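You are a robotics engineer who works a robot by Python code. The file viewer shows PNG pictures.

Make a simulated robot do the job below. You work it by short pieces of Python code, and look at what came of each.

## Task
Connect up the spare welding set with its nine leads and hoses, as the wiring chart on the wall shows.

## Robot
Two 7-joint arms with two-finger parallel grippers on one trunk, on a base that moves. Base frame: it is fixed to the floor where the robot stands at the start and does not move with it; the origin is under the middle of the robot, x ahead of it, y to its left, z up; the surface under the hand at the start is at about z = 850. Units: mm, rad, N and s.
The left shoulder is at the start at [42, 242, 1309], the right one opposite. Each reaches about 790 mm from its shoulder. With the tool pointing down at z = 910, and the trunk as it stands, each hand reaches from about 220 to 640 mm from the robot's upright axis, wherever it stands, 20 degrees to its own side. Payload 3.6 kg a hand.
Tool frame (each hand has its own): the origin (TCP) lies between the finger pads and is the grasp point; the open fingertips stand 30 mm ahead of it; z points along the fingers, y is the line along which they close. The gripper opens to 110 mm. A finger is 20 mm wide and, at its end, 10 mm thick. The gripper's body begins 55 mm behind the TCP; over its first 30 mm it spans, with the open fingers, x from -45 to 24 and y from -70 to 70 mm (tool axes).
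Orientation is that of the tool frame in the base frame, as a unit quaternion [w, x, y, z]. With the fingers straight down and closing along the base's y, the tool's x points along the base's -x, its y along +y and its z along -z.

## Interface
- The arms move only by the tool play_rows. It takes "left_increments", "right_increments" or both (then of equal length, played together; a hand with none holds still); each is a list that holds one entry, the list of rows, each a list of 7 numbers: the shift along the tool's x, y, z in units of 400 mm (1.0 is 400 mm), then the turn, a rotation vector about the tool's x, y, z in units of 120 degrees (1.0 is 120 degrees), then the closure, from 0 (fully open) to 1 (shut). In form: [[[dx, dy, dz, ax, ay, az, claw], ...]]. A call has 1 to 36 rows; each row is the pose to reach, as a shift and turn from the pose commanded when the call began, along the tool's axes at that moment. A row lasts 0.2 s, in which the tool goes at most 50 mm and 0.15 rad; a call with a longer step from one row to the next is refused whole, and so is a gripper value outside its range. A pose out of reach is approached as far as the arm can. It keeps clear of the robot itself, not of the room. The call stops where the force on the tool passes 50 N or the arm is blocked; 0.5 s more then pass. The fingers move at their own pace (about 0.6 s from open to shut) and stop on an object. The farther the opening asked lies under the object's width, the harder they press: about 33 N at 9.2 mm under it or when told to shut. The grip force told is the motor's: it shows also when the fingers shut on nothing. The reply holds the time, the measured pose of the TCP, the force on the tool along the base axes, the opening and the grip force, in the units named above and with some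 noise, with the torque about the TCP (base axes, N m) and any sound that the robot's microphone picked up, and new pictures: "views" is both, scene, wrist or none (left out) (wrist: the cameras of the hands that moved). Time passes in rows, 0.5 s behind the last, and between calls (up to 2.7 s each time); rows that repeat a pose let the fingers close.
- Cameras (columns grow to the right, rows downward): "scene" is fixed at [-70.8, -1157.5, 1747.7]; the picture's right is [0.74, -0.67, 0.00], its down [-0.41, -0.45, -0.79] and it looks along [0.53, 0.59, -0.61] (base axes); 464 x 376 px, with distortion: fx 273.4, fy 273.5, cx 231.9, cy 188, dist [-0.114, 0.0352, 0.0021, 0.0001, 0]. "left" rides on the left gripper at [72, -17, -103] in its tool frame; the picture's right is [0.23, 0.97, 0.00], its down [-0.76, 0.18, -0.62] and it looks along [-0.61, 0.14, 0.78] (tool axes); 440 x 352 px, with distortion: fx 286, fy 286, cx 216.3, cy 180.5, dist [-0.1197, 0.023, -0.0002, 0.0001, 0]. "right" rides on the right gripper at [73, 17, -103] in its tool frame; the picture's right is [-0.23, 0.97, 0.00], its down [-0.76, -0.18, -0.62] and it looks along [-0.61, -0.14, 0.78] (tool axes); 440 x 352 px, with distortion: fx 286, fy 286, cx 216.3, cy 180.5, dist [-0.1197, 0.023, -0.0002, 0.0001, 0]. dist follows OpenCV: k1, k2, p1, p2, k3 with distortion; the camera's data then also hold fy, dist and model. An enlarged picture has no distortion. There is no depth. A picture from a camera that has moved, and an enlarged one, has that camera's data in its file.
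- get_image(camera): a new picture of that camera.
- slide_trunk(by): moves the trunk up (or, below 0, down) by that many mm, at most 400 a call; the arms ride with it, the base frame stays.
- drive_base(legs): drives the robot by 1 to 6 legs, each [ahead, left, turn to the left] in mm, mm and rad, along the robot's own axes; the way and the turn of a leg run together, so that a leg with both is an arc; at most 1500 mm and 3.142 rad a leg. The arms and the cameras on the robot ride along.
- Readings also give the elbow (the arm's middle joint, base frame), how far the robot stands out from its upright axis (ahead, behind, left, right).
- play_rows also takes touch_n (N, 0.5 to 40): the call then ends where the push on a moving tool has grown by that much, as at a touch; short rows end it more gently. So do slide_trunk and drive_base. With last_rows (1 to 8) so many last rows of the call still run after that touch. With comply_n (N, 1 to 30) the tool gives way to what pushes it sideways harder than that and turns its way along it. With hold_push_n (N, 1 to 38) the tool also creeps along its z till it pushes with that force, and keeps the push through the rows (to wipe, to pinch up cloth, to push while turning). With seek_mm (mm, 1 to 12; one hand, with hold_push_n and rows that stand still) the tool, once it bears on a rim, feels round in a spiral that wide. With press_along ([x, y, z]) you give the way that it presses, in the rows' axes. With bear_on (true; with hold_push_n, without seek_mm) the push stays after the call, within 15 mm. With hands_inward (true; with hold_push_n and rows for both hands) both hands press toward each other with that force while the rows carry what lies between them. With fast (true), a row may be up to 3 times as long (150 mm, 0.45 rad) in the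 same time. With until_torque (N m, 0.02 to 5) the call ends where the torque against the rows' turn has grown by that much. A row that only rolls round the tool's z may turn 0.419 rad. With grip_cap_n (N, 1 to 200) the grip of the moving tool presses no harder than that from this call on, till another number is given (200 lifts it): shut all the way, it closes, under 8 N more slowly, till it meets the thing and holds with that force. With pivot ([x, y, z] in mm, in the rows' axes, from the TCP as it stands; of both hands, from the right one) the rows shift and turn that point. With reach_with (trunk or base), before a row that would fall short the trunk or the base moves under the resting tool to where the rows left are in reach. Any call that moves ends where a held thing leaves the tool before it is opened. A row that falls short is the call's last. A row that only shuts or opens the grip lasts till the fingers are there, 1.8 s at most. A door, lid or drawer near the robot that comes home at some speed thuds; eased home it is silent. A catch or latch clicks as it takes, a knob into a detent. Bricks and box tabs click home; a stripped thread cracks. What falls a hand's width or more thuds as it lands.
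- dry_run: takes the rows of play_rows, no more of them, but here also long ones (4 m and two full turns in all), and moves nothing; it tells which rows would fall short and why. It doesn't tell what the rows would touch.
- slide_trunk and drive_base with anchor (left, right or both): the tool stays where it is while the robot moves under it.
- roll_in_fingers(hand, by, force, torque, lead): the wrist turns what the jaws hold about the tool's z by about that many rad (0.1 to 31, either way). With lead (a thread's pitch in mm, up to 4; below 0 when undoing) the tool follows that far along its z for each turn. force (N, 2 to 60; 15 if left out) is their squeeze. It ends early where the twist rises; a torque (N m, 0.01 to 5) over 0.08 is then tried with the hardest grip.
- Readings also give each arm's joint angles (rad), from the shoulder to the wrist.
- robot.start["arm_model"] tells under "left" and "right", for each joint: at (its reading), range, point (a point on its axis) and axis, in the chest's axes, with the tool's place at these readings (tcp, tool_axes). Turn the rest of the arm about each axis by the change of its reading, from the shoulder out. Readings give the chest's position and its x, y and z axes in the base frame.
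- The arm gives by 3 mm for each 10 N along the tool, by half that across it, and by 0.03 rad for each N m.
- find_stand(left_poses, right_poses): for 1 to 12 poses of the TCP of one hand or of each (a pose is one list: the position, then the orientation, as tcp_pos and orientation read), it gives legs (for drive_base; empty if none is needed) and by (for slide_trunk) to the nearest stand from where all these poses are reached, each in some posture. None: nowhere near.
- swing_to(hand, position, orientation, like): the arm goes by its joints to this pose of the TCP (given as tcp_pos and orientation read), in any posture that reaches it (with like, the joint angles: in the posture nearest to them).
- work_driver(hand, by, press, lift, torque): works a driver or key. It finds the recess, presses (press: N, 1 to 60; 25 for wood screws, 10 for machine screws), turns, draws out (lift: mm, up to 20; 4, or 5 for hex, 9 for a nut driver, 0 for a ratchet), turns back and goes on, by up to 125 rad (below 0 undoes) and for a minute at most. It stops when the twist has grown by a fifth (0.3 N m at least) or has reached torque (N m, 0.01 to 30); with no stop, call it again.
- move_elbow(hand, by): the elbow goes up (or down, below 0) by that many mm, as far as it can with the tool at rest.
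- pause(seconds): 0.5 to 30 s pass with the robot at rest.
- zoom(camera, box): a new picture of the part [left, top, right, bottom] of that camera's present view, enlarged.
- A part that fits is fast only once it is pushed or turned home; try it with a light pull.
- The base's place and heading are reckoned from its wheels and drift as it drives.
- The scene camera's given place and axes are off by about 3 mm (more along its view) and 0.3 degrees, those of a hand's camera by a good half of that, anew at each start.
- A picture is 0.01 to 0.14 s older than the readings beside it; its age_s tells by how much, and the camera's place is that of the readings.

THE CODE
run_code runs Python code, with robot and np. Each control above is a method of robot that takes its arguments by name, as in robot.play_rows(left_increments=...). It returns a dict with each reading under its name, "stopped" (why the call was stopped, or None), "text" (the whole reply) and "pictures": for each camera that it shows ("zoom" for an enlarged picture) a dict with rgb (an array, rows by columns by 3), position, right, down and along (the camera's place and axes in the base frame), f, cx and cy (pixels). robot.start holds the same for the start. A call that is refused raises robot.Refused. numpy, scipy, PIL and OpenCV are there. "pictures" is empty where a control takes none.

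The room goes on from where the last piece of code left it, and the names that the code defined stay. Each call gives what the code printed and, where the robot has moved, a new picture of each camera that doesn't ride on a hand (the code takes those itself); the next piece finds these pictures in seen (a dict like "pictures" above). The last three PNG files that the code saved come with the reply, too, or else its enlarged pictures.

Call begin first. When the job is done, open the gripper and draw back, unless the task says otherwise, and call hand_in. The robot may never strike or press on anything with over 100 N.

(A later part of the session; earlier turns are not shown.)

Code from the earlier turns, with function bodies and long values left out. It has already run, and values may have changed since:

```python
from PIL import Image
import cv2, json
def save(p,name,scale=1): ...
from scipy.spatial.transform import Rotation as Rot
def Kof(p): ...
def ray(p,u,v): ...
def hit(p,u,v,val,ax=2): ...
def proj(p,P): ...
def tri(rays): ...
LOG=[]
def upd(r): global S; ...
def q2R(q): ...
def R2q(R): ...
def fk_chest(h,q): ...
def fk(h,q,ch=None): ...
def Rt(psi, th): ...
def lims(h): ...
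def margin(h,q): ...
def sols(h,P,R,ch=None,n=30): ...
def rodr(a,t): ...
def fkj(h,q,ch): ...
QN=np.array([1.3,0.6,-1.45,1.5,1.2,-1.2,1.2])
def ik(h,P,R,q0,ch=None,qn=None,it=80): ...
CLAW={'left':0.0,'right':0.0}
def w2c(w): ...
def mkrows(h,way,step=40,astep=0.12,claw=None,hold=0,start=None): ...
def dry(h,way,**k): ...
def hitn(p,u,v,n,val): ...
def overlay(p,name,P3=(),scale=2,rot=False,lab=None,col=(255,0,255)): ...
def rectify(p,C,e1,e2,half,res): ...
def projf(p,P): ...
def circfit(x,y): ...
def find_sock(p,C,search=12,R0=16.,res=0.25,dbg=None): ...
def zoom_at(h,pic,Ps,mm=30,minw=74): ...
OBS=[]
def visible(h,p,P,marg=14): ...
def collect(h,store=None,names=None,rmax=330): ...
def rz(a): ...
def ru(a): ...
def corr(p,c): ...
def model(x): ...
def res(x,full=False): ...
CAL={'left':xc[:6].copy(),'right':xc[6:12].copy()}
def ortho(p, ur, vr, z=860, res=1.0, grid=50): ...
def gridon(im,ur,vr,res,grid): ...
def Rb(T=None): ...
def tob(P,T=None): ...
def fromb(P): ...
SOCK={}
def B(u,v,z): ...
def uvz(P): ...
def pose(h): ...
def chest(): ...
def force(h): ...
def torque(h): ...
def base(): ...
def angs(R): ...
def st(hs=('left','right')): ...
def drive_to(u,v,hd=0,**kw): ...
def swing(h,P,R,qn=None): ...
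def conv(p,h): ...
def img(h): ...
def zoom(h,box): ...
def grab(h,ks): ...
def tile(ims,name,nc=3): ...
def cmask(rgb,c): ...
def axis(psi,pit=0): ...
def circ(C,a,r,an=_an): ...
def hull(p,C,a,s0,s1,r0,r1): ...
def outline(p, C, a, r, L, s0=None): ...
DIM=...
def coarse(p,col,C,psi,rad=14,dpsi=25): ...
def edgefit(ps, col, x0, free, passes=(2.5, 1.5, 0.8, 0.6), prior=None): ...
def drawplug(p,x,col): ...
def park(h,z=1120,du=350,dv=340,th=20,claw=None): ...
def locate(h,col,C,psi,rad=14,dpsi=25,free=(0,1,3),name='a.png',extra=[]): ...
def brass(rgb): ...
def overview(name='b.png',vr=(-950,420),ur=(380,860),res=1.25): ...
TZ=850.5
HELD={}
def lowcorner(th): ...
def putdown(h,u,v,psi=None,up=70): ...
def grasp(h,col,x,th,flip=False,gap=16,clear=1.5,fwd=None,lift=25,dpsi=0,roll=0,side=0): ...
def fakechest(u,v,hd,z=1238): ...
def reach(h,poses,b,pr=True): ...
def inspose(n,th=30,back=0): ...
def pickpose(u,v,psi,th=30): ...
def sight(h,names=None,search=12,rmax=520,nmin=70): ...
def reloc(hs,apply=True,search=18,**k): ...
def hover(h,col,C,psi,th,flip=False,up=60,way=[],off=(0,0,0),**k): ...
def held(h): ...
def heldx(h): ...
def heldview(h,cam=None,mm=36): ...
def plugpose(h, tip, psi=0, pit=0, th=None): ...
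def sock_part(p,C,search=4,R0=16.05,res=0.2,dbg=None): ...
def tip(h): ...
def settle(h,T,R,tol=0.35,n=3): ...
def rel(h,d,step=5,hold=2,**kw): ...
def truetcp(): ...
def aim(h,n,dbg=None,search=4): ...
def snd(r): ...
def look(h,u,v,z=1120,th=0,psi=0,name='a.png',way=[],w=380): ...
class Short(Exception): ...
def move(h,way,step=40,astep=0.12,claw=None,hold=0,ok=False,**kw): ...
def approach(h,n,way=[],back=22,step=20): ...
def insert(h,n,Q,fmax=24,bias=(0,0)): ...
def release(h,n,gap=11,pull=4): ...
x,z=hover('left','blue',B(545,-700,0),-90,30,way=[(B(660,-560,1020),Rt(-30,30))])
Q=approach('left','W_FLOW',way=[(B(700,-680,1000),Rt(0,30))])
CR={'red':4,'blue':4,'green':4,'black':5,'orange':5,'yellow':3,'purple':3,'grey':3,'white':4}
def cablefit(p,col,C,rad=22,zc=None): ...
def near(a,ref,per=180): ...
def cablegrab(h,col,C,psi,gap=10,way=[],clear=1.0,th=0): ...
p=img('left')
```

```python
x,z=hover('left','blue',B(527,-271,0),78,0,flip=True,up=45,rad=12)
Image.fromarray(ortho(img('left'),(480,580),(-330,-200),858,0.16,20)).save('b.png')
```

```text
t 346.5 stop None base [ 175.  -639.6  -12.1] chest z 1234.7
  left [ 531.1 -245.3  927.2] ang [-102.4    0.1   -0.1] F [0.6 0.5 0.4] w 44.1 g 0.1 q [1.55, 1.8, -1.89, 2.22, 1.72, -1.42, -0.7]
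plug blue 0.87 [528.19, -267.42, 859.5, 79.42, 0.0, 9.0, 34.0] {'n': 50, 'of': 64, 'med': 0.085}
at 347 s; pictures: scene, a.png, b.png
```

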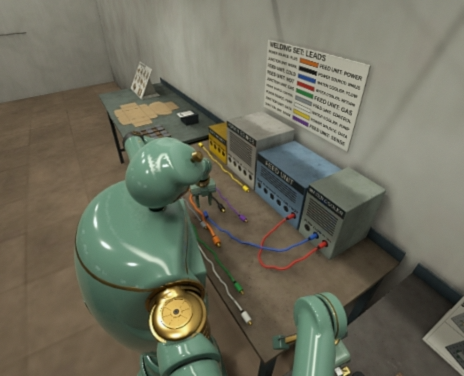

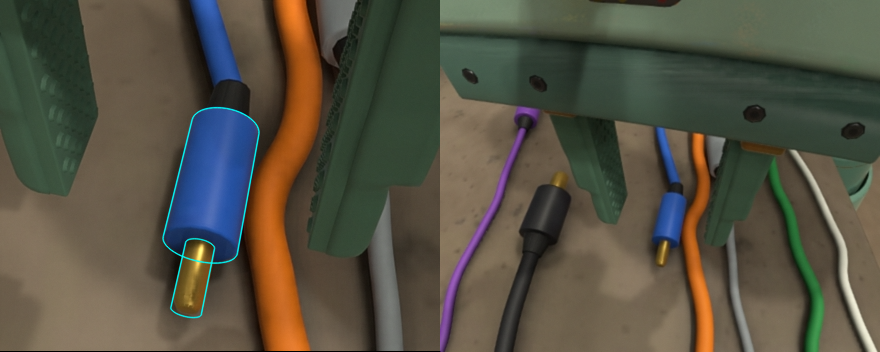

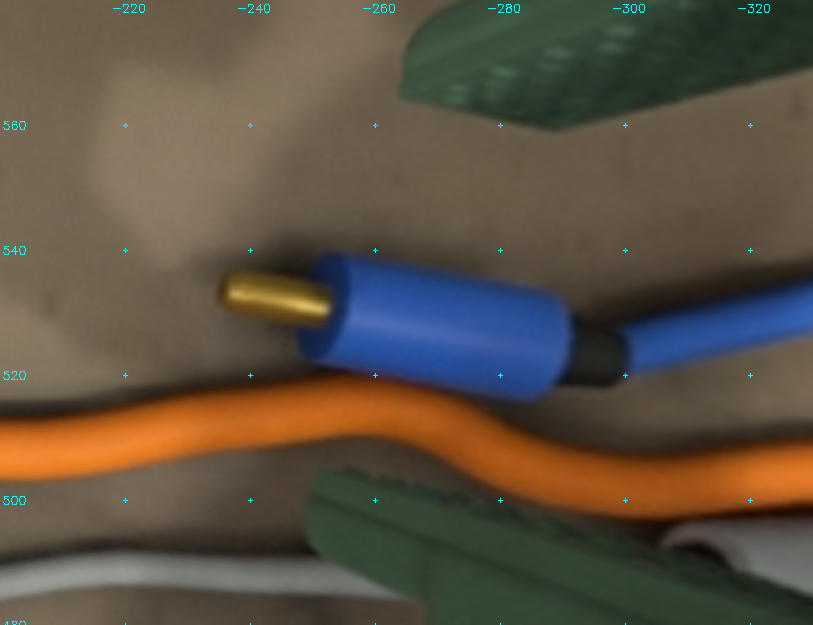

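```python
a=axis(x[3]); ps=x[3]-180; T=x[:3]+a*29.5+axis(ps+90)*2.0; T[2]=TZ+30+4; R=Rt(ps,0)
move('left',[(T+[0,0,22],R)],step=15,claw=w2c(13.5),hold=3); print(settle('left',T+[0,0,14],R,tol=0.7,n=2))
r=move('left',[(T,R)],step=1.5,touch_n=3); st('left'); print(T)
move('left',[(None,None)],claw=1,hold=2); st('left')
i0=img('left')['rgb'][::-1,::-1]
tail=x[:3]-a*29; P,R=pose('left'); way=[]
for k in range(1,7):
    Rk=rz(-k*85/6); way.append((tail+Rk@(P-tail)+[k*2.5,0,3],Rk@R))
print(dry('left',way)); move('left',way,step=10,astep=0.09,hold=1); rel('left',[0,0,-3],hold=1); st('left')
i1=img('left')['rgb'][::-1,::-1]
move('left',[(None,None)],claw=w2c(24),hold=3); i2=img('left')['rgb'][::-1,::-1]; rel('left',[0,0,45],step=15); i3=img('left')['rgb'][::-1,::-1]
tile([i0,i1,i2,i3],'a.png',2)
```

```text
[ 0.1 -0.3  0.3]
t 351.1 stop stopped in row 10 (left hand): the force on the tool changed by as much as was asked; the commanded pose now lies on the row's line, as far along as the tool got base [ 175.  -639.6  -12.1] chest z 1233.4
  left [ 535.1 -237.7  887.7] ang [-100.3   -0.1    0.2] F [-0.   0.2  0.3] w 13.1 g 0.0 q [1.49, 1.73, -1.98, 2.13, 1.6, -1.24, -0.72]
[ 535.6 -238.8  884.5]
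t 352.1 stop None base [ 175.  -639.6  -12.1] chest z 1233.4
  left [ 534.6 -237.3  887.5] ang [-100.3   -0.1    0.2] F [0.5 0.2 0.1] w 6.1 g 33.1 q [1.49, 1.74, -1.98, 2.13, 1.6, -1.24, -0.72]
every row is in reach
t 356.6 stop None base [ 175.  -639.6  -12.1] chest z 1233.4
  left [ 597.8 -302.8  887.8] ang [174.3  -0.3   0.2] F [ 0.6  0.5 -0.4] w 6.1 g 32.7 q [1.43, 1.46, -1.85, 2.04, 1.66, -1.32, -2.01]
at 359 s; pictures: scene, a.png
```

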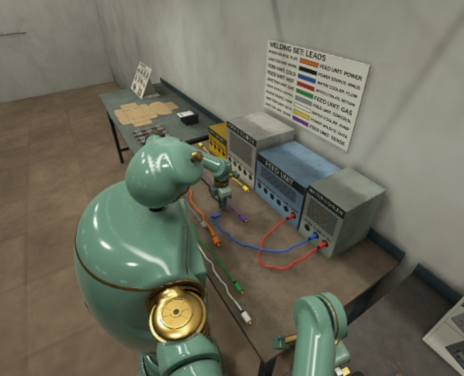

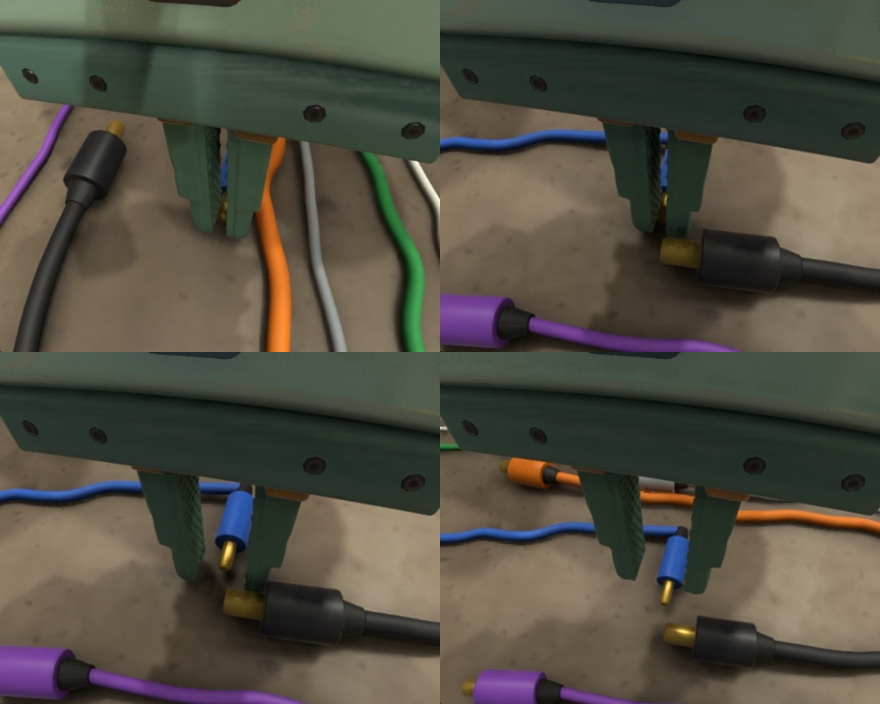

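```python
move('left',[(B(610,-310,1020),Rt(-160,0)),(B(610,-340,1070),Rt(-80,5))],claw=0); park('left')
for b in [(130,-300,0),(150,-220,0),(150,-150,0)]:
    print(b); reach('right',[(B(512,-297,943),Rt(-6,30)),pickpose(566,-300,-6),inspose('F_COLD')],b)
```

```text
(130, -300, 0)
   [1.25, 0.19, -1.64, 2.03, 1.45, -2.27, 2.7] e 0.0 m 0.30 elbow [ 471.3 -571.4 1104.8]
   [1.15, 0.2, -1.67, 1.82, 1.16, -1.98, 2.41] e 0.0 m 0.59 elbow [ 457.2 -576.3 1079. ]
   [1.35, 0.41, -1.43, 1.11, 1.27, -1.25, 1.16] e 0.0 m 0.81 elbow [ 471.9 -639.8 1145.7]
(150, -220, 0)
   [1.19, 0.45, -1.63, 2.29, 1.4, -2.3, 2.69] e 0.0 m 0.22 elbow [ 466.8 -572.  1097.5]
   [1.13, 0.47, -1.68, 2.07, 1.1, -1.96, 2.4] e 0.0 m 0.44 elbow [ 456.  -575.9 1081.9]
   [1.33, 0.64, -1.42, 1.27, 1.3, -1.2, 1.08] e 0.0 m 1.04 elbow [ 462.2 -623.5 1149.4]
(150, -150, 0)
   [1.21, 0.72, -1.66, 2.42, 1.25, -2.1, 2.5] e 0.0 m 0.09 elbow [ 434.3 -575.6 1121. ]
   [1.11, 0.71, -1.66, 2.18, 1.0, -1.82, 2.26] e 0.0 m 0.33 elbow [ 423.4 -571.7 1096.6]
   [1.32, 0.75, -1.4, 1.22, 1.37, -1.12, 0.89] e 0.0 m 1.15 elbow [ 443.1 -582.3 1154.3]
at 365 s; pictures: scene
```

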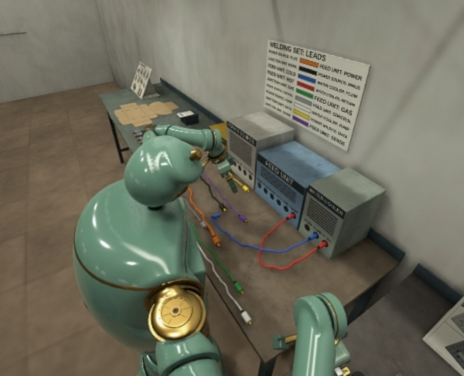

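```python
drive_to(120,-230,0)
move('right',[(B(640,-370,1030),Rt(0,28))],claw=0,hold=2); reloc('right'); st()
x,z=hover('right','blue',B(566,-300,0),-6,30,way=[(B(570,-320,980),Rt(-6,30))],rad=18)
Image.fromarray(ortho(img('right'),(490,660),(-400,-220),855,0.3,20)).save('b.png')
```

```text
reloc ['P_PUMP', 'F_GAS', 'F_SENSE', 'F_POWER', 'F_CONTROL', 'F_COLD'] [0.88, 2.25, -0.62, 12.67] rms 0.25
t 371.3 stop None base [ 123.8 -223.4    0.2] chest z 1239.5
  left [ 467.4  113.1 1119.6] ang [ 0.  20.2  0.2] F [ 0.4  0.4 -0.3] w 110.0 g 0.0 q [1.74, 1.54, -1.37, 2.48, 2.08, -1.85, 1.52]
  right [ 637.3 -369.3 1031.7] ang [-0.7 27.9 -0.2] F [-0.8  0.3  0.1] w 110.0 g 0.1 q [1.5, 0.66, -1.48, 1.96, 1.52, -1.78, 1.87]
t 372.9 stop None base [ 123.8 -223.4    0.2] chest z 1238.3
  right [ 527.5 -295.   942.1] ang [-5.9 30.2  0.4] F [ 0.7  0.3 -0.5] w 43.9 g 0.0 q [1.35, 0.44, -1.72, 2.16, 1.34, -2.02, 2.54]
plug blue 0.57 [569.33, -301.11, 859.5, -6.49, 0.0, 9.0, 34.0] {'n': 24, 'of': 64, 'med': 0.085}
at 373 s; pictures: scene, a.png, b.png
```

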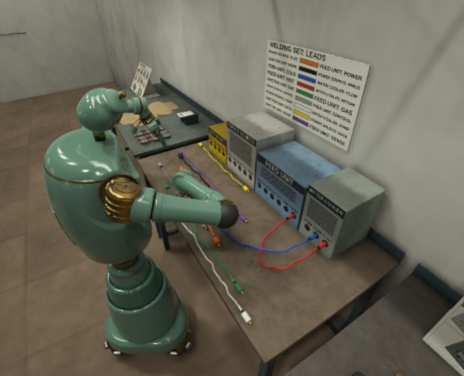

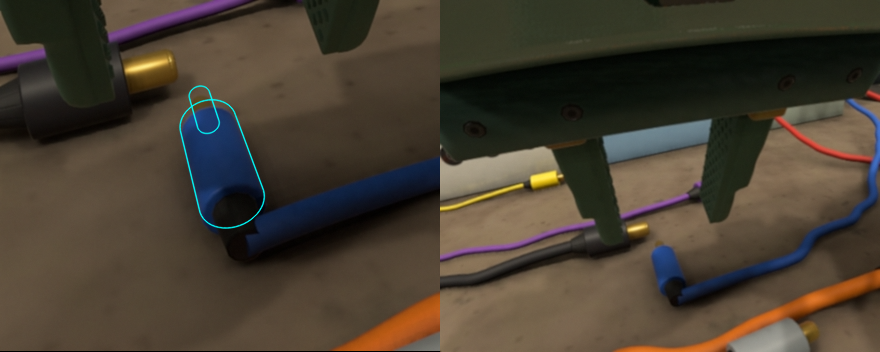

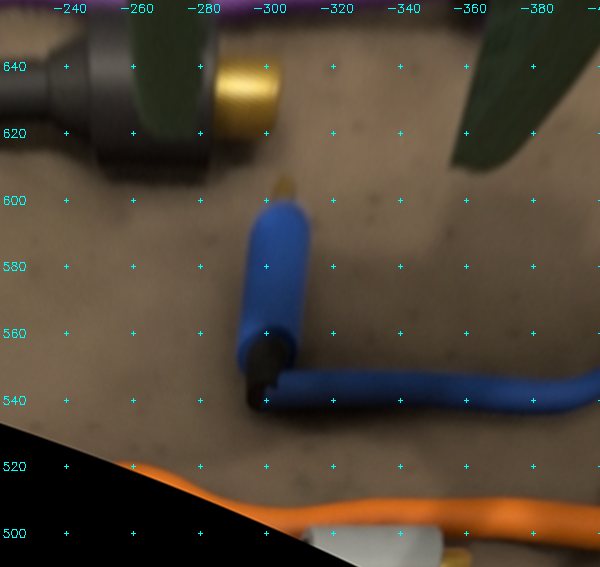

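```python
_cm=cmask
def cmask(rgb,c):
    if c in('blue','purple','green','red'):
        hsv=cv2.cvtColor(cv2.GaussianBlur(rgb,(0,0),1.0),cv2.COLOR_RGB2HSV).astype(float); H,Sa,Va=hsv[...,0]*2,hsv[...,1]/255,hsv[...,2]
        m={'blue':(H>205)&(H<250)&(Sa>.4)&(Va>24),'purple':(H>255)&(H<315)&(Sa>.33)&(Va>24),'green':(H>95)&(H<155)&(Sa>.5)&(Va>28),'red':((H<12)|(H>345))&(Sa>.55)&(Va>35)}[c]
        return m.astype(np.float32)
    return _cm(rgb,c)
def bestfit(zs,col,x0,free=(0,1,3)):
    out=[]
    for d in [0,-2.5,2.5,-5,5]:
        x1=np.array(x0,float); x1[:3]+=axis(x1[3])*d
        try: x,info=edgefit(zs,col,x1,free)
        except Exception as e: continue
        out.append((info['n']-20*info['med'],x,info))
    out.sort(key=lambda o:-o[0]); return out[0][1],out[0][2]
def locate(h,col,C,psi,rad=14,dpsi=25,free=(0,1,3),name='a.png',extra=[]):
    p=img(h); r,L=DIM[col][:2]; C=np.array(C,float)
    z=zoom_at(h,p,[C],mm=rad+26); s_,C,ps=coarse(z,col,C,psi,rad,dpsi)
    x,info=bestfit([z]+extra,col,[*C,ps,0,r,L],free); print('plug',col,round(s_,2),x.round(2).tolist(),info)
    tile([drawplug(z,x,col)[::-1,::-1],p['rgb'][::-1,::-1]],name,2)
    return x,z
x,z=locate('right','blue',x[:3],x[3],rad=10,dpsi=10)
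```

```text
plug blue 0.63 [565.54, -300.54, 859.5, -5.84, 0.0, 9.0, 34.0] {'n': 46, 'of': 64, 'med': 0.072}
at 373 s; pictures: a.png
```

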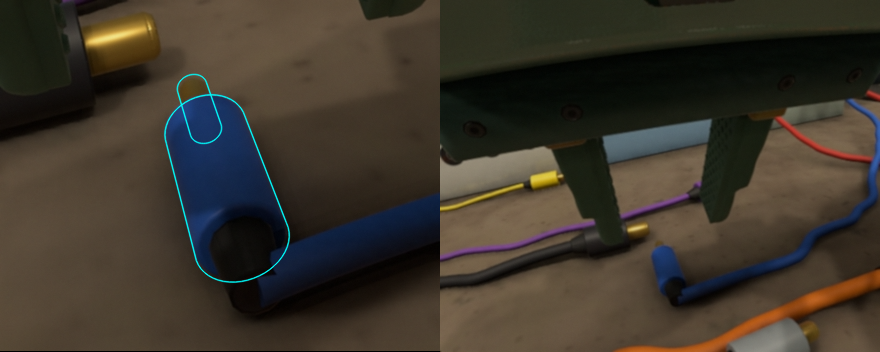

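```python
grasp('right','blue',x,30,gap=14,clear=1.2,fwd=12.5,lift=60)
Q=approach('right','F_COLD',way=[(B(600,-400,990),Rt(0,30)),(B(680,-470,970),Rt(0,30))])
```

```text
grasp at [ 552.9 -299.1  881.6] aim [ 553.1 -299.3  882.7] w 16.6 F [-0.   0.1 -1.2] c [ 0.1  0.  25.5]
t 378.1 stop None base [ 123.8 -223.4    0.2] chest z 1237.8
  right [ 552.5 -299.6  943.1] ang [-6.  30.1  0.2] F [-0.5  0.  -0.8] w 16.6 g 32.6 q [1.36, 0.46, -1.69, 2.09, 1.32, -1.95, 2.43]
t 383.3 stop None base [ 123.8 -223.4    0.2] chest z 1238.3
  right [ 766.9 -478.5  939.5] ang [ 0.2 30.1  0. ] F [-0.6 -0.2 -0.8] w 16.6 g 33.3 q [1.37, 0.66, -1.5, 1.34, 1.3, -1.19, 1.15]
socket [ 0.  -0.7  0.8] arc 124 tip [-21.8   1.1   0.7]
at 383 s; pictures: scene, a.png
```

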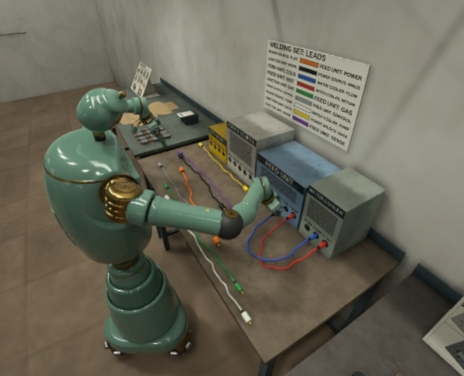

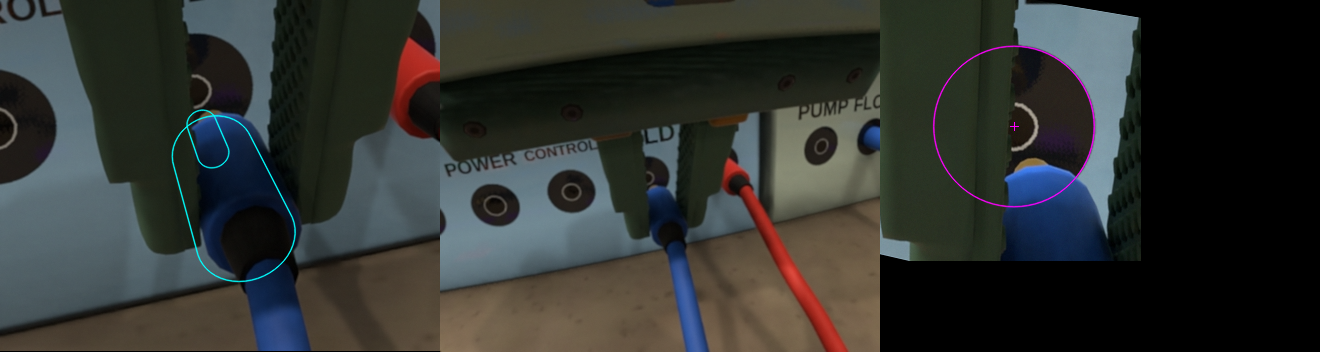

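```python
def refine(h,apply=True):
    H=HELD[h]; z,_=heldview(h); x0=heldx(h)
    x,info=edgefit([z],H['col'],x0,[1,2],passes=(1.5,1.0,0.6,0.5)); d=x[:3]-x0[:3]; print('in-hand shift',d.round(2).tolist(),info)
    if apply and info['n']>=18 and np.abs(d).max()<2.0: H['c']=H['c']+pose(h)[1].T@(d*[0,1,0.6])
    return drawplug(z,x,H['col'])
def approach(h,n,way=[],back=22,step=20):
    T,R=plugpose(h,SOCK[n]+[-back,0,0]); move(h,way+[(T+[-25,0,3],R),(T,R)],step=step,astep=0.1,hold=3)
    dbg=[]; Q,arc=aim(h,n,dbg,search=6); i=refine(h); st(h); print('socket',Q-SOCK[n],'arc',arc,'tip',tip(h)-Q)
    tile([i[::-1,::-1],img(h)['rgb'][::-1,::-1],dbg[0]],'a.png',3); return Q
Image.fromarray(refine('right')[::-1,::-1]).save('a.png')
if insert('right','F_COLD',Q): release('right','F_COLD')
```

```text
in-hand shift [0.0, -0.13, -0.24] {'n': 10, 'of': 64, 'med': 0.094}
before [-6.3 -1.  -0.1]
    [-1.7  0.9  0.1] [-0.   0.8  0.1]
    [-1.  -0.6  0.4] [-1.4  0.1 -0.5]
    [-0.9 -0.7  0.1] [-4.6 -0.8  1.3]
    [-0.8 -0.3 -0.2] [-10.4  -0.8   0.7]
on the rim?
NOT seated []
at 389 s; pictures: scene, a.png
```

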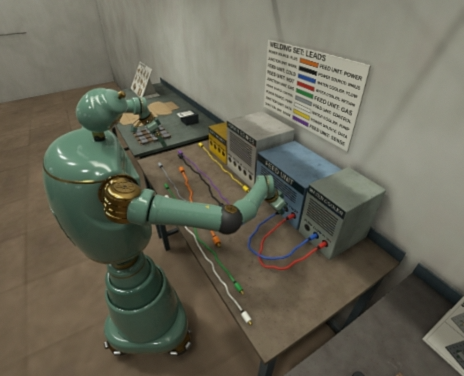

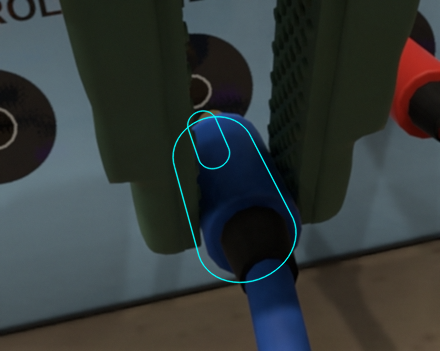

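```python
rel('right',[-14,0,0],step=4,hold=3); print(tip('right')-Q,force('right'))
z,_=heldview('right',mm=26); x0=heldx('right'); ims=[]
for fr,ps in [([1,2],(3,2,1,0.6)),([1,2,3],(3,2,1,0.6))]:
    x,info=edgefit([z],'blue',x0,fr,passes=ps); print((x-x0).round(2).tolist(),info); ims.append(drawplug(z,x,'blue'))
dbg=[]; print(aim('right','F_COLD',dbg)[0]-Q)
br=lambda im:np.clip((im/255.)**0.7*255,0,255).astype(np.uint8)
tile([cv2.resize(br(i[::-1,::-1]),None,fx=1.5,fy=1.5) for i in [z['rgb'],drawplug(z,x0,'blue')]+ims],'a.png',2)
```

```text
[-10.6  -0.5   0.2] [-0.3 -0.4 -0.4]
[0.0, 0.3, -1.67, 0.0, 0.0, 0.0, 0.0] {'n': 26, 'of': 64, 'med': 0.183}
[0.0, 0.36, -1.68, -0.55, 0.0, 0.0, 0.0] {'n': 30, 'of': 64, 'med': 0.105}
[ 0.   1.1 -2. ]
at 391 s; pictures: scene, a.png
```

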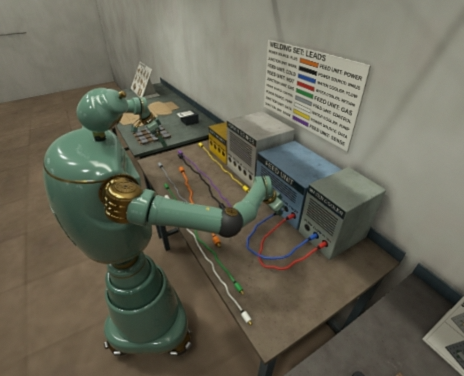

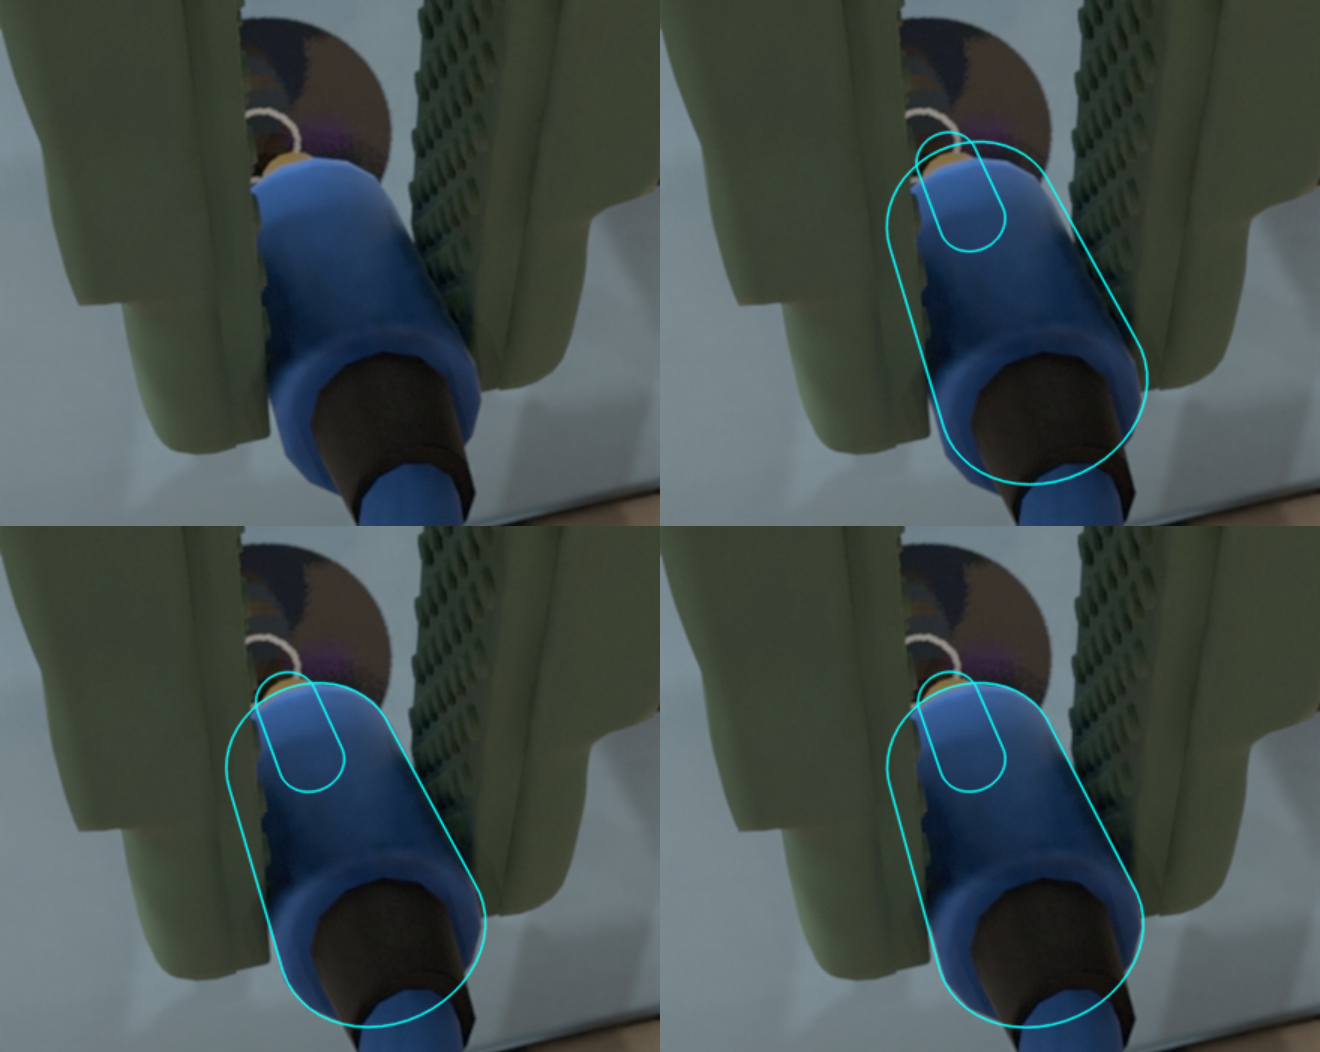

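```python
def mount(h,p):
    P,R=pose(h); M=np.stack([p['right'],p['down'],p['along']],1); return R.T@(p['position']-P),R.T@M
p=img('right'); c0,M0=mount('right',p)
def test():
    p=img('right'); z=zoom('right',[150,90,260,178]); out=[]
    for q in(p,z):
        c,M=mount('right',q); out+=[c.round(2).tolist(),(Rot.from_matrix(M0.T@M).as_rotvec()*1000).round(1).tolist()]
    x0=heldx('right'); x,info=edgefit([z],'blue',x0,[1,2],passes=(3,2,1,0.6)); Qs,arc=sock_part(z,SOCK['F_COLD'])
    print(out,z['f'],z['cx'],z['cy'],'plug',(x-x0)[1:3].round(2).tolist(),info['n'],'sock',(Qs-SOCK['F_COLD'])[1:].round(2).tolist(),arc); return z
zs=[test()]
for d in [(-5,0,0),(0,0,0),(-5,0,0),(0,2,0),(0,0,2)]:
    rel('right',d,hold=3); zs.append(test())
g=[cv2.cvtColor(z['rgb'],cv2.COLOR_RGB2GRAY).astype(np.float32) for z in zs]
tile([br(z['rgb'][::-1,::-1]) for z in zs],'a.png',3)
```

```text
[[74.61, 17.34, -104.38], [-0.0, -0.0, -0.0], [74.61, 17.34, -104.38], [-0.0, -0.0, -0.0]] 1118.2 265.2 360.4 plug [0.29, -1.66] 33 sock [0.4, -1.1] 42
[[74.1, 15.77, -104.66], [1.0, -1.1, -1.8], [74.1, 15.77, -104.66], [1.0, -1.1, -1.8]] 1118.2 265.2 360.4 plug [-1.45, -1.34] 31 sock [-0.35, -0.85] 38
[[74.08, 15.67, -104.65], [0.9, -1.0, -1.8], [74.08, 15.67, -104.65], [0.9, -1.0, -1.8]] 1118.2 265.2 360.4 plug [-1.54, -1.31] 27 sock [-0.35, -1.1] 38
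[[73.53, 15.51, -105.14], [-0.7, 1.0, -2.0], [73.53, 15.51, -105.14], [-0.7, 1.0, -2.0]] 1118.2 265.2 360.4 plug [-1.4, -0.25] 22 sock [-0.4, -0.7] 36
[[72.69, 17.61, -103.74], [-1.3, 0.8, -3.6], [72.69, 17.61, -103.74], [-1.3, 0.8, -3.6]] 1118.2 265.2 360.4 plug [0.87, -0.31] 23 sock [0.7, -0.1] 40
[[72.17, 15.94, -104.01], [0.0, -0.2, -2.9], [72.17, 15.94, -104.01], [0.0, -0.2, -2.9]] 1118.2 265.2 360.4 plug [-0.88, 0.07] 26 sock [-0.7, -0.5] 42
at 396 s; pictures: scene, a.png
```

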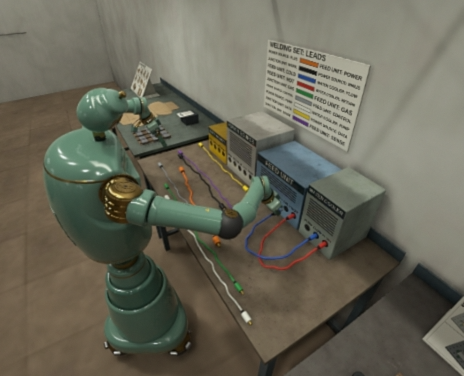

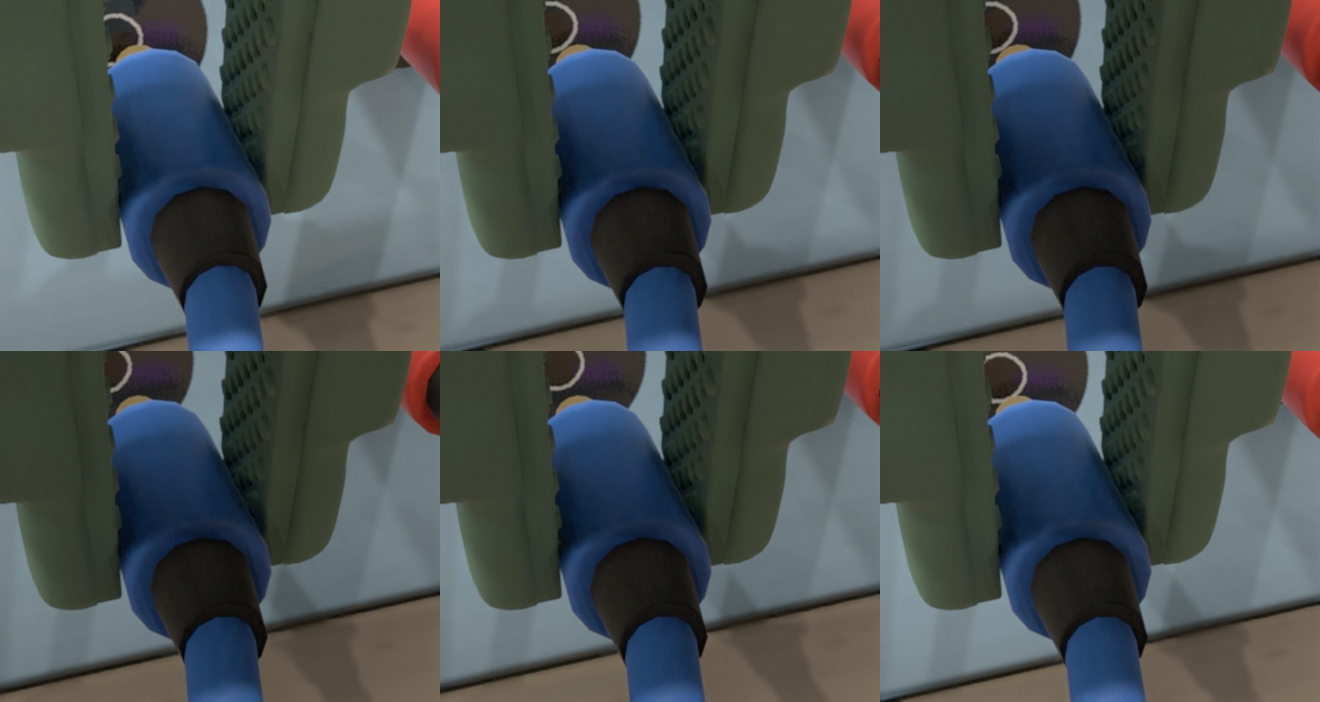

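```python
MNT={}
for h in['left','right']:
    cs={}
    for o in OBS:
        if o['h']==h: cs[o['t']]=o['tcp'][1].T@(corr(o['cam'],CAL[h])['position']-o['tcp'][0])
    MNT[h]=np.mean(list(cs.values()),0); print(h,MNT[h].round(2).tolist(),np.std(list(cs.values()),0).round(2).tolist())
def offset(h,n,search=6):
    H=HELD[h]; r,L,rp,lp=DIM[H['col']]; p=img(h); P,R=pose(h)
    dis=(p['position']-R@MNT[h])-P      # tool by camera minus tool by reading
    x0=heldx(h); x0[:3]+=dis/2
    z=zoom_at(h,p,[x0[:3]+axis(x0[3])*4],mm=28); z['position']=z['position']-dis/2
    zs=zoom_at(h,p,[SOCK[n]],mm=24); zs['position']=zs['position']-dis/2
    best=None
    for ps in [(2.5,1.5,0.8,0.5),(1.2,0.8,0.5)]:
        x,info=edgefit([z],H['col'],x0,[1,2],passes=ps)
        if best is None or info['n']>best[1]['n']: best=(x,info)
    x,info=best; sh=x[:3]-x0[:3]
    if info['n']<15 or np.abs(sh).max()>3: print('in-hand fit not used'); x=x0
    dbg=[]; Q,arc=sock_part(zs,SOCK[n],search=search,dbg=dbg); t=x[:3]+axis(x[3],x[4])*(L/2+lp); e=Q-t
    print('in-hand',sh[1:].round(2).tolist(),info['n'],'socket',(Q-SOCK[n])[1:].round(2).tolist(),'arc',arc,'=> to go',e.round(2).tolist())
    return e,arc,[br(drawplug(z,x,H['col'])[::-1,::-1]),p['rgb'][::-1,::-1],dbg[0]]
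def approach(h,n,way=[],back=24,step=20):
    T,R=plugpose(h,SOCK[n]+[-back,0,0]); move(h,way+[(T+[-25,0,3],R),(T,R)],step=step,astep=0.1,hold=3); st(h)
    e,arc,ims=offset(h,n); rel(h,[e[0]-18,e[1],e[2]],step=3,hold=3); e,arc,ims=offset(h,n,4); tile(ims,'a.png',3); return e
def insert(h,n,e,fmax=25):
    H=HELD[h]; lp=DIM[H['col']][3]; heard=[]; Q=SOCK[n]
    rel(h,[e[0]-3,e[1],e[2]],step=3,hold=3); f0=force(h)*0.5; ok=False; tr=[]
    for i in range(30):
        d=tip(h)-Q; f=force(h)-f0
        if f[0]<-fmax or (f[0]<-19 and d[0]>lp-1.5 and heard): ok=d[0]>lp-2.5; break
        if f[0]<-9 and d[0]<2.5: print('on the rim?'); break
        lat=np.clip(f[1:]*0.15,-0.7,0.7)*(np.abs(f[1:])>2.2)
        r=rel(h,[2.5 if f[0]>-11 else 1.5,lat[0],lat[1]],step=1,hold=2); heard+=[l for l in snd(r) if 'heard' in l]
        tr.append('%.1f:%.0f'%((tip(h)-Q)[0],(force(h)-f0)[0]))
    print(' '.join(tr),force(h)); print('seated' if ok else 'NOT seated',heard); return ok and bool(heard)
e=approach('right','F_COLD',back=22)
```

```text
left [72.13, -17.4, -102.5] [0.8, 0.89, 0.98]
right [72.75, 16.76, -104.7] [0.91, 0.9, 0.59]
t 397.2 stop None base [ 123.8 -223.4    0.2] chest z 1238.0
  right [ 766.  -477.9  938. ] ang [ 0.1 30.3 -0.1] F [ 1.5 -0.1 -0.8] w 16.6 g 33.0 q [1.38, 0.66, -1.51, 1.34, 1.3, -1.18, 1.15]
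in-hand [-0.49, -0.47] 21 socket [0.45, -0.45] arc 128 => to go [22.65, 0.5, -0.37]
in-hand [-0.49, -0.35] 23 socket [-0.1, 0.2] arc 130 => to go [17.33, -0.41, 0.11]
at 398 s; pictures: scene, a.png
```

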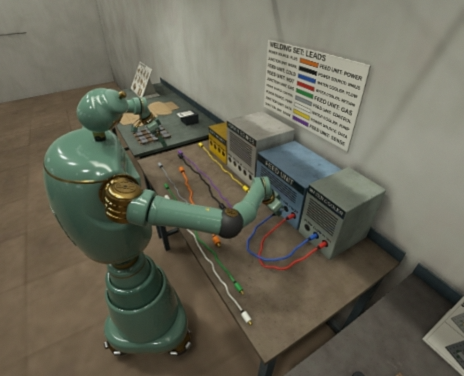

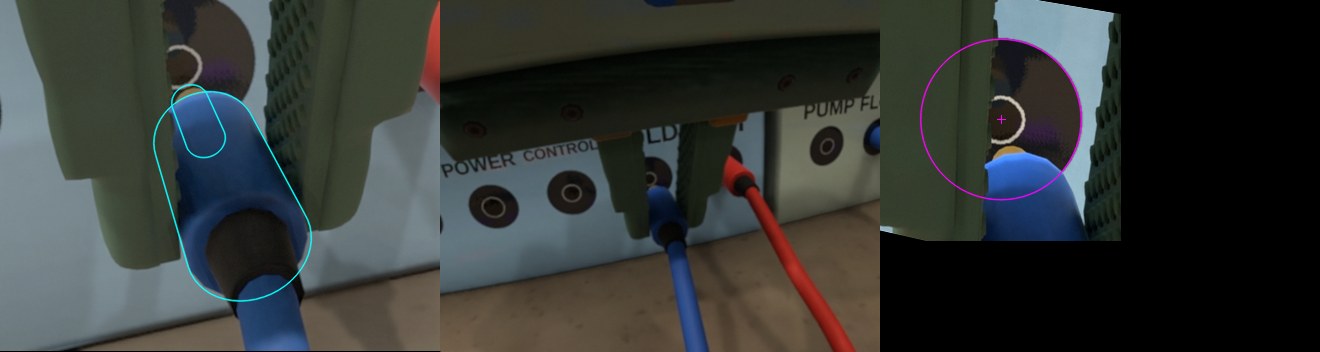

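```python
if insert('right','F_COLD',e): release('right','F_COLD')
```

```text
>> heard: snap
-0.5:-0 1.0:-1 2.7:-4 6.3:-3 8.0:-5 9.1:-9 9.4:-12 10.1:-15 13.5:-11 14.6:-15 14.7:-19 14.7:-23 [-23.7   0.8   1.3]
seated ['heard: snap']
pull [5.7 0.  1.2] came back by 0.6
open [ 0.  -0.6  0.2] 28.7
t 421.2 stop None base [ 123.8 -223.4    0.2] chest z 1239.0
  right [ 752.2 -476.8  998.1] ang [ 0.2 30.2  0. ] F [-0.2  0.5  0.3] w 28.7 g 0.1 q [1.48, 0.74, -1.5, 1.5, 1.4, -1.33, 1.24]
at 421 s; pictures: scene, b.png
```

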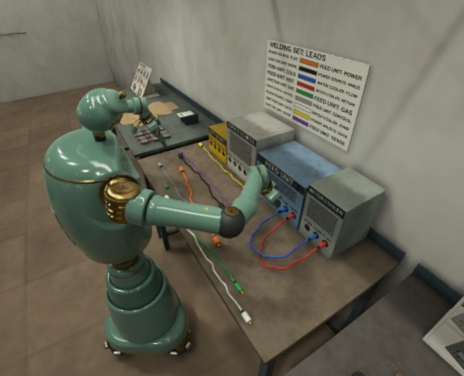

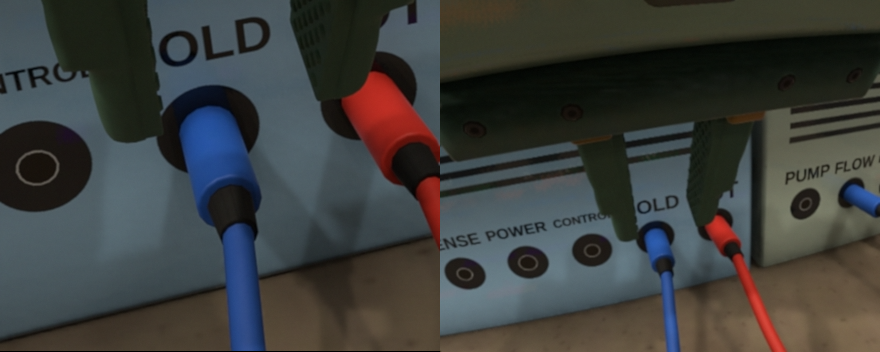

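```python
park('right',claw=0)
QF=np.array([1.5,0.7,-1.8,1.5,-2.0,1.2,-1.8])
def chain(h,poses,b,q0,qn):
    ch=fakechest(*b); q=np.array(q0)
    for P,R in poses:
        q,e=ik(h,P,R,q,ch,qn=qn,it=70); print('  ',P,np.round(q,2).tolist(),'e %.1f m %.2f'%(e,margin(h,q).min()),'elbow',fkj(h,q,ch)[2][3])
for q0 in [QF,QN]:
  for u,dv,bu in [(735,280,170),(640,280,150),(680,355,170),(450,360,0)]:
    print(u,dv,bu); chain('left',[(B(u+40,dv-80,960),Rt(0,30)),pickpose(u,dv,45),pickpose(u,dv,90)],(bu,0,0),q0,q0)
```

```text
735 280 170
   [775. 200. 960.] [1.65, 0.63, -1.9, 1.56, -2.41, 1.14, -2.27] e 0.0 m 0.45 elbow [ 497.1  402.6 1221.1]
   [725.1 270.1 883. ] [1.63, 0.57, -2.13, 1.55, -2.55, 1.38, -1.48] e 0.0 m 0.31 elbow [ 504.   388.5 1207.9]
   [735. 266. 883.] [1.53, 0.34, -2.01, 1.08, -2.37, 1.75, -1.26] e 0.0 m 0.49 elbow [ 526.7  321.1 1181.3]
640 280 150
   [680. 200. 960.] [1.75, 0.74, -2.04, 1.91, -2.56, 1.2, -2.02] e 0.0 m 0.30 elbow [ 457.5  432.  1241.7]
   [630.1 270.1 883. ] [1.67, 0.67, -2.2, 1.87, -2.72, 1.51, -1.31] e 0.0 m 0.15 elbow [ 467.   417.8 1216.3]
   [640. 266. 883.] [1.6, 0.49, -2.09, 1.52, -2.42, 1.79, -0.99] e 0.0 m 0.44 elbow [ 493.3  367.8 1201. ]
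680 355 170
   [720. 275. 960.] [1.68, 0.92, -1.93, 1.83, -2.48, 1.12, -2.27] e 0.0 m 0.38 elbow [ 439.7  473.1 1225.8]
   [670.1 345.1 883. ] [1.64, 0.86, -2.15, 1.79, -2.7, 1.38, -1.48] e 0.0 m 0.16 elbow [ 450.7  461.5 1211.7]
   [680. 341. 883.] [1.6, 0.63, -2.09, 1.44, -2.43, 1.7, -1.13] e 0.0 m 0.43 elbow [ 493.8  405.1 1202. ]
450 360 0
   [490. 280. 960.] [1.69, 1.05, -1.97, 2.07, -2.62, 1.19, -2.18] e 0.0 m 0.24 elbow [ 236.6  499.6 1227. ]
   [440.1 350.1 883. ] [1.65, 0.98, -2.21, 2.02, -2.84, 1.47, -1.4] e 3.7 m 0.02 elbow [ 252.   487.3 1213.1]
   [450. 346. 883.] [1.63, 0.76, -2.14, 1.73, -2.51, 1.74, -0.99] e 0.0 m 0.35 elbow [ 301.2  438.4 1210.4]
735 280 170
   [775. 200. 960.] [1.35, 0.65, -1.44, 1.56, 1.27, -1.41, 1.41] e 0.0 m 0.95 elbow [ 480.9  408.2 1153.6]
   [725.1 270.1 883. ] [1.24, 0.65, -1.54, 1.55, 1.23, -1.72, 2.34] e 0.0 m 0.66 elbow [ 469.5  408.6 1125.1]
   [735. 266. 883.] [1.34, 0.39, -1.61, 1.08, 1.65, -2.01, 2.98] e 5.7 m 0.02 elbow [ 511.4  332.2 1136.1]
640 280 150
   [680. 200. 960.] [1.31, 0.8, -1.47, 1.91, 1.24, -1.53, 1.65] e 0.0 m 0.60 elbow [ 432.8  444.5 1153.5]
   [630.1 270.1 883. ] [1.17, 0.79, -1.55, 1.87, 1.24, -1.88, 2.57] e 0.0 m 0.43 elbow [ 418.9  443.2 1120.6]
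   [640. 266. 883.] [1.74, 0.41, -2.32, 1.51, 1.9, -1.58, 2.98] e 44.4 m 0.02 elbow [ 504.1  345.7 1234.3]
680 355 170
   [720. 275. 960.] [1.3, 0.94, -1.44, 1.83, 1.26, -1.35, 1.38] e 0.0 m 0.69 elbow [ 422.2  477.6 1164.8]
   [670.1 345.1 883. ] [1.2, 0.94, -1.56, 1.79, 1.17, -1.65, 2.32] e 0.0 m 0.68 elbow [ 413.5  476.1 1140.8]
   [680. 341. 883.] [1.36, 0.69, -1.69, 1.44, 1.65, -1.97, 2.98] e 18.5 m 0.02 elbow [ 472.7  419.2 1151.7]
450 360 0
   [490. 280. 960.] [1.27, 1.08, -1.47, 2.07, 1.2, -1.39, 1.52] e 0.0 m 0.44 elbow [ 217.6  503.9 1171.4]
   [440.1 350.1 883. ] [1.16, 1.07, -1.6, 2.02, 1.13, -1.7, 2.45] e 0.0 m 0.49 elbow [ 211.1  501.  1148.1]
   [450. 346. 883.] [1.45, 0.82, -1.88, 1.73, 1.67, -1.93, 2.98] e 52.0 m 0.02 elbow [ 283.9  450.9 1175.4]
at 423 s; pictures: scene
```

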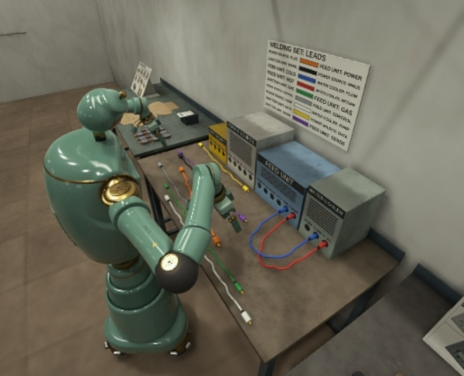

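```python
drive_to(160,77,0)
def move2(wl,wr,step=30,astep=0.1,claws=None,hold=0,ok=False,**kw):
    # both hands, way points in pairs
    if claws is not None: CLAW['left'],CLAW['right']=claws
    hs=['left','right']; cur={h:pose(h) for h in hs}; st0=dict(cur); rows={h:[] for h in hs}
    for a,b in zip(wl,wr):
        tg={}; n=1
        for h,(P,R) in zip(hs,(a,b)):
            P=cur[h][0] if P is None else np.asarray(P,float); R=cur[h][1] if R is None else R; rv=Rot.from_matrix(R@cur[h][1].T).as_rotvec(); tg[h]=(P,R,rv)
            n=max(n,int(np.ceil(max(np.linalg.norm(P-cur[h][0])/step,np.linalg.norm(rv)/astep))))
        for h in hs:
            P,R,rv=tg[h]; p0,R0=st0[h]
            for i in range(1,n+1):
                s=i/n; p=cur[h][0]+(P-cur[h][0])*s; Rr=Rot.from_rotvec(rv*s).as_matrix()@cur[h][1]
                rows[h].append([float(x) for x in np.r_[R0.T@(p-p0)/400,Rot.from_matrix(R0.T@Rr).as_rotvec()/np.radians(120),CLAW[h]]])
            cur[h]=(P,R)
    for h in hs: rows[h]+=[rows[h][-1]]*hold
    assert len(rows['left'])<=36,len(rows['left'])
    if kw.pop('dry',False): return robot.dry_run(left_increments=[rows['left']],right_increments=[rows['right']])['text']
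    r=upd(robot.play_rows(left_increments=[rows['left']],right_increments=[rows['right']],**kw)); LOG.append(r['text'])
    for l in snd(r)+[l for l in r['text'].split('\n') if 'out of reach' in l and l.startswith(('left','right'))]:
        if 'as much as was asked' not in l: print('  >>',l)
    if not ok and ('out of reach' in r['text'] or (r['stopped'] and 'as much as was asked' not in r['stopped'])): st(); raise Short(r['stopped'])
    return r
move2([(B(680,230,1020),Rt(0,25))],[(B(680,-130,1020),Rt(0,25))],claws=(0,0),hold=3); reloc(['left','right']); st()
a=ortho(img('left'),(640,860),(-20,440),854,0.45); b=ortho(img('right'),(640,860),(-360,100),854,0.45); tile([a,b],'a.png',1)
```

```text
reloc ['J_WORK', 'J_DATA', 'J_GAS', 'P_PLUS', 'P_CONTROL', 'P_PUMP'] [-2.54, -1.5, -0.0, -2.36] rms 0.43
t 428.9 stop None base [161.6  64.7   0.4] chest z 1237.1
  left [ 681.3  229.6 1019.2] ang [ 0.2 24.8  0.2] F [ 0.6 -0.5 -0.2] w 110.0 g 0.0 q [1.5, 0.68, -1.5, 1.9, 1.55, -1.72, 1.76]
  right [ 682.9 -128.9 1020.2] ang [ 0.2 24.7  0.5] F [ 0.2 -0.4 -0.1] w 109.5 g 0.0 q [1.49, 0.82, -1.48, 1.94, 1.55, -1.66, 1.66]
at 429 s; pictures: scene, a.png
```

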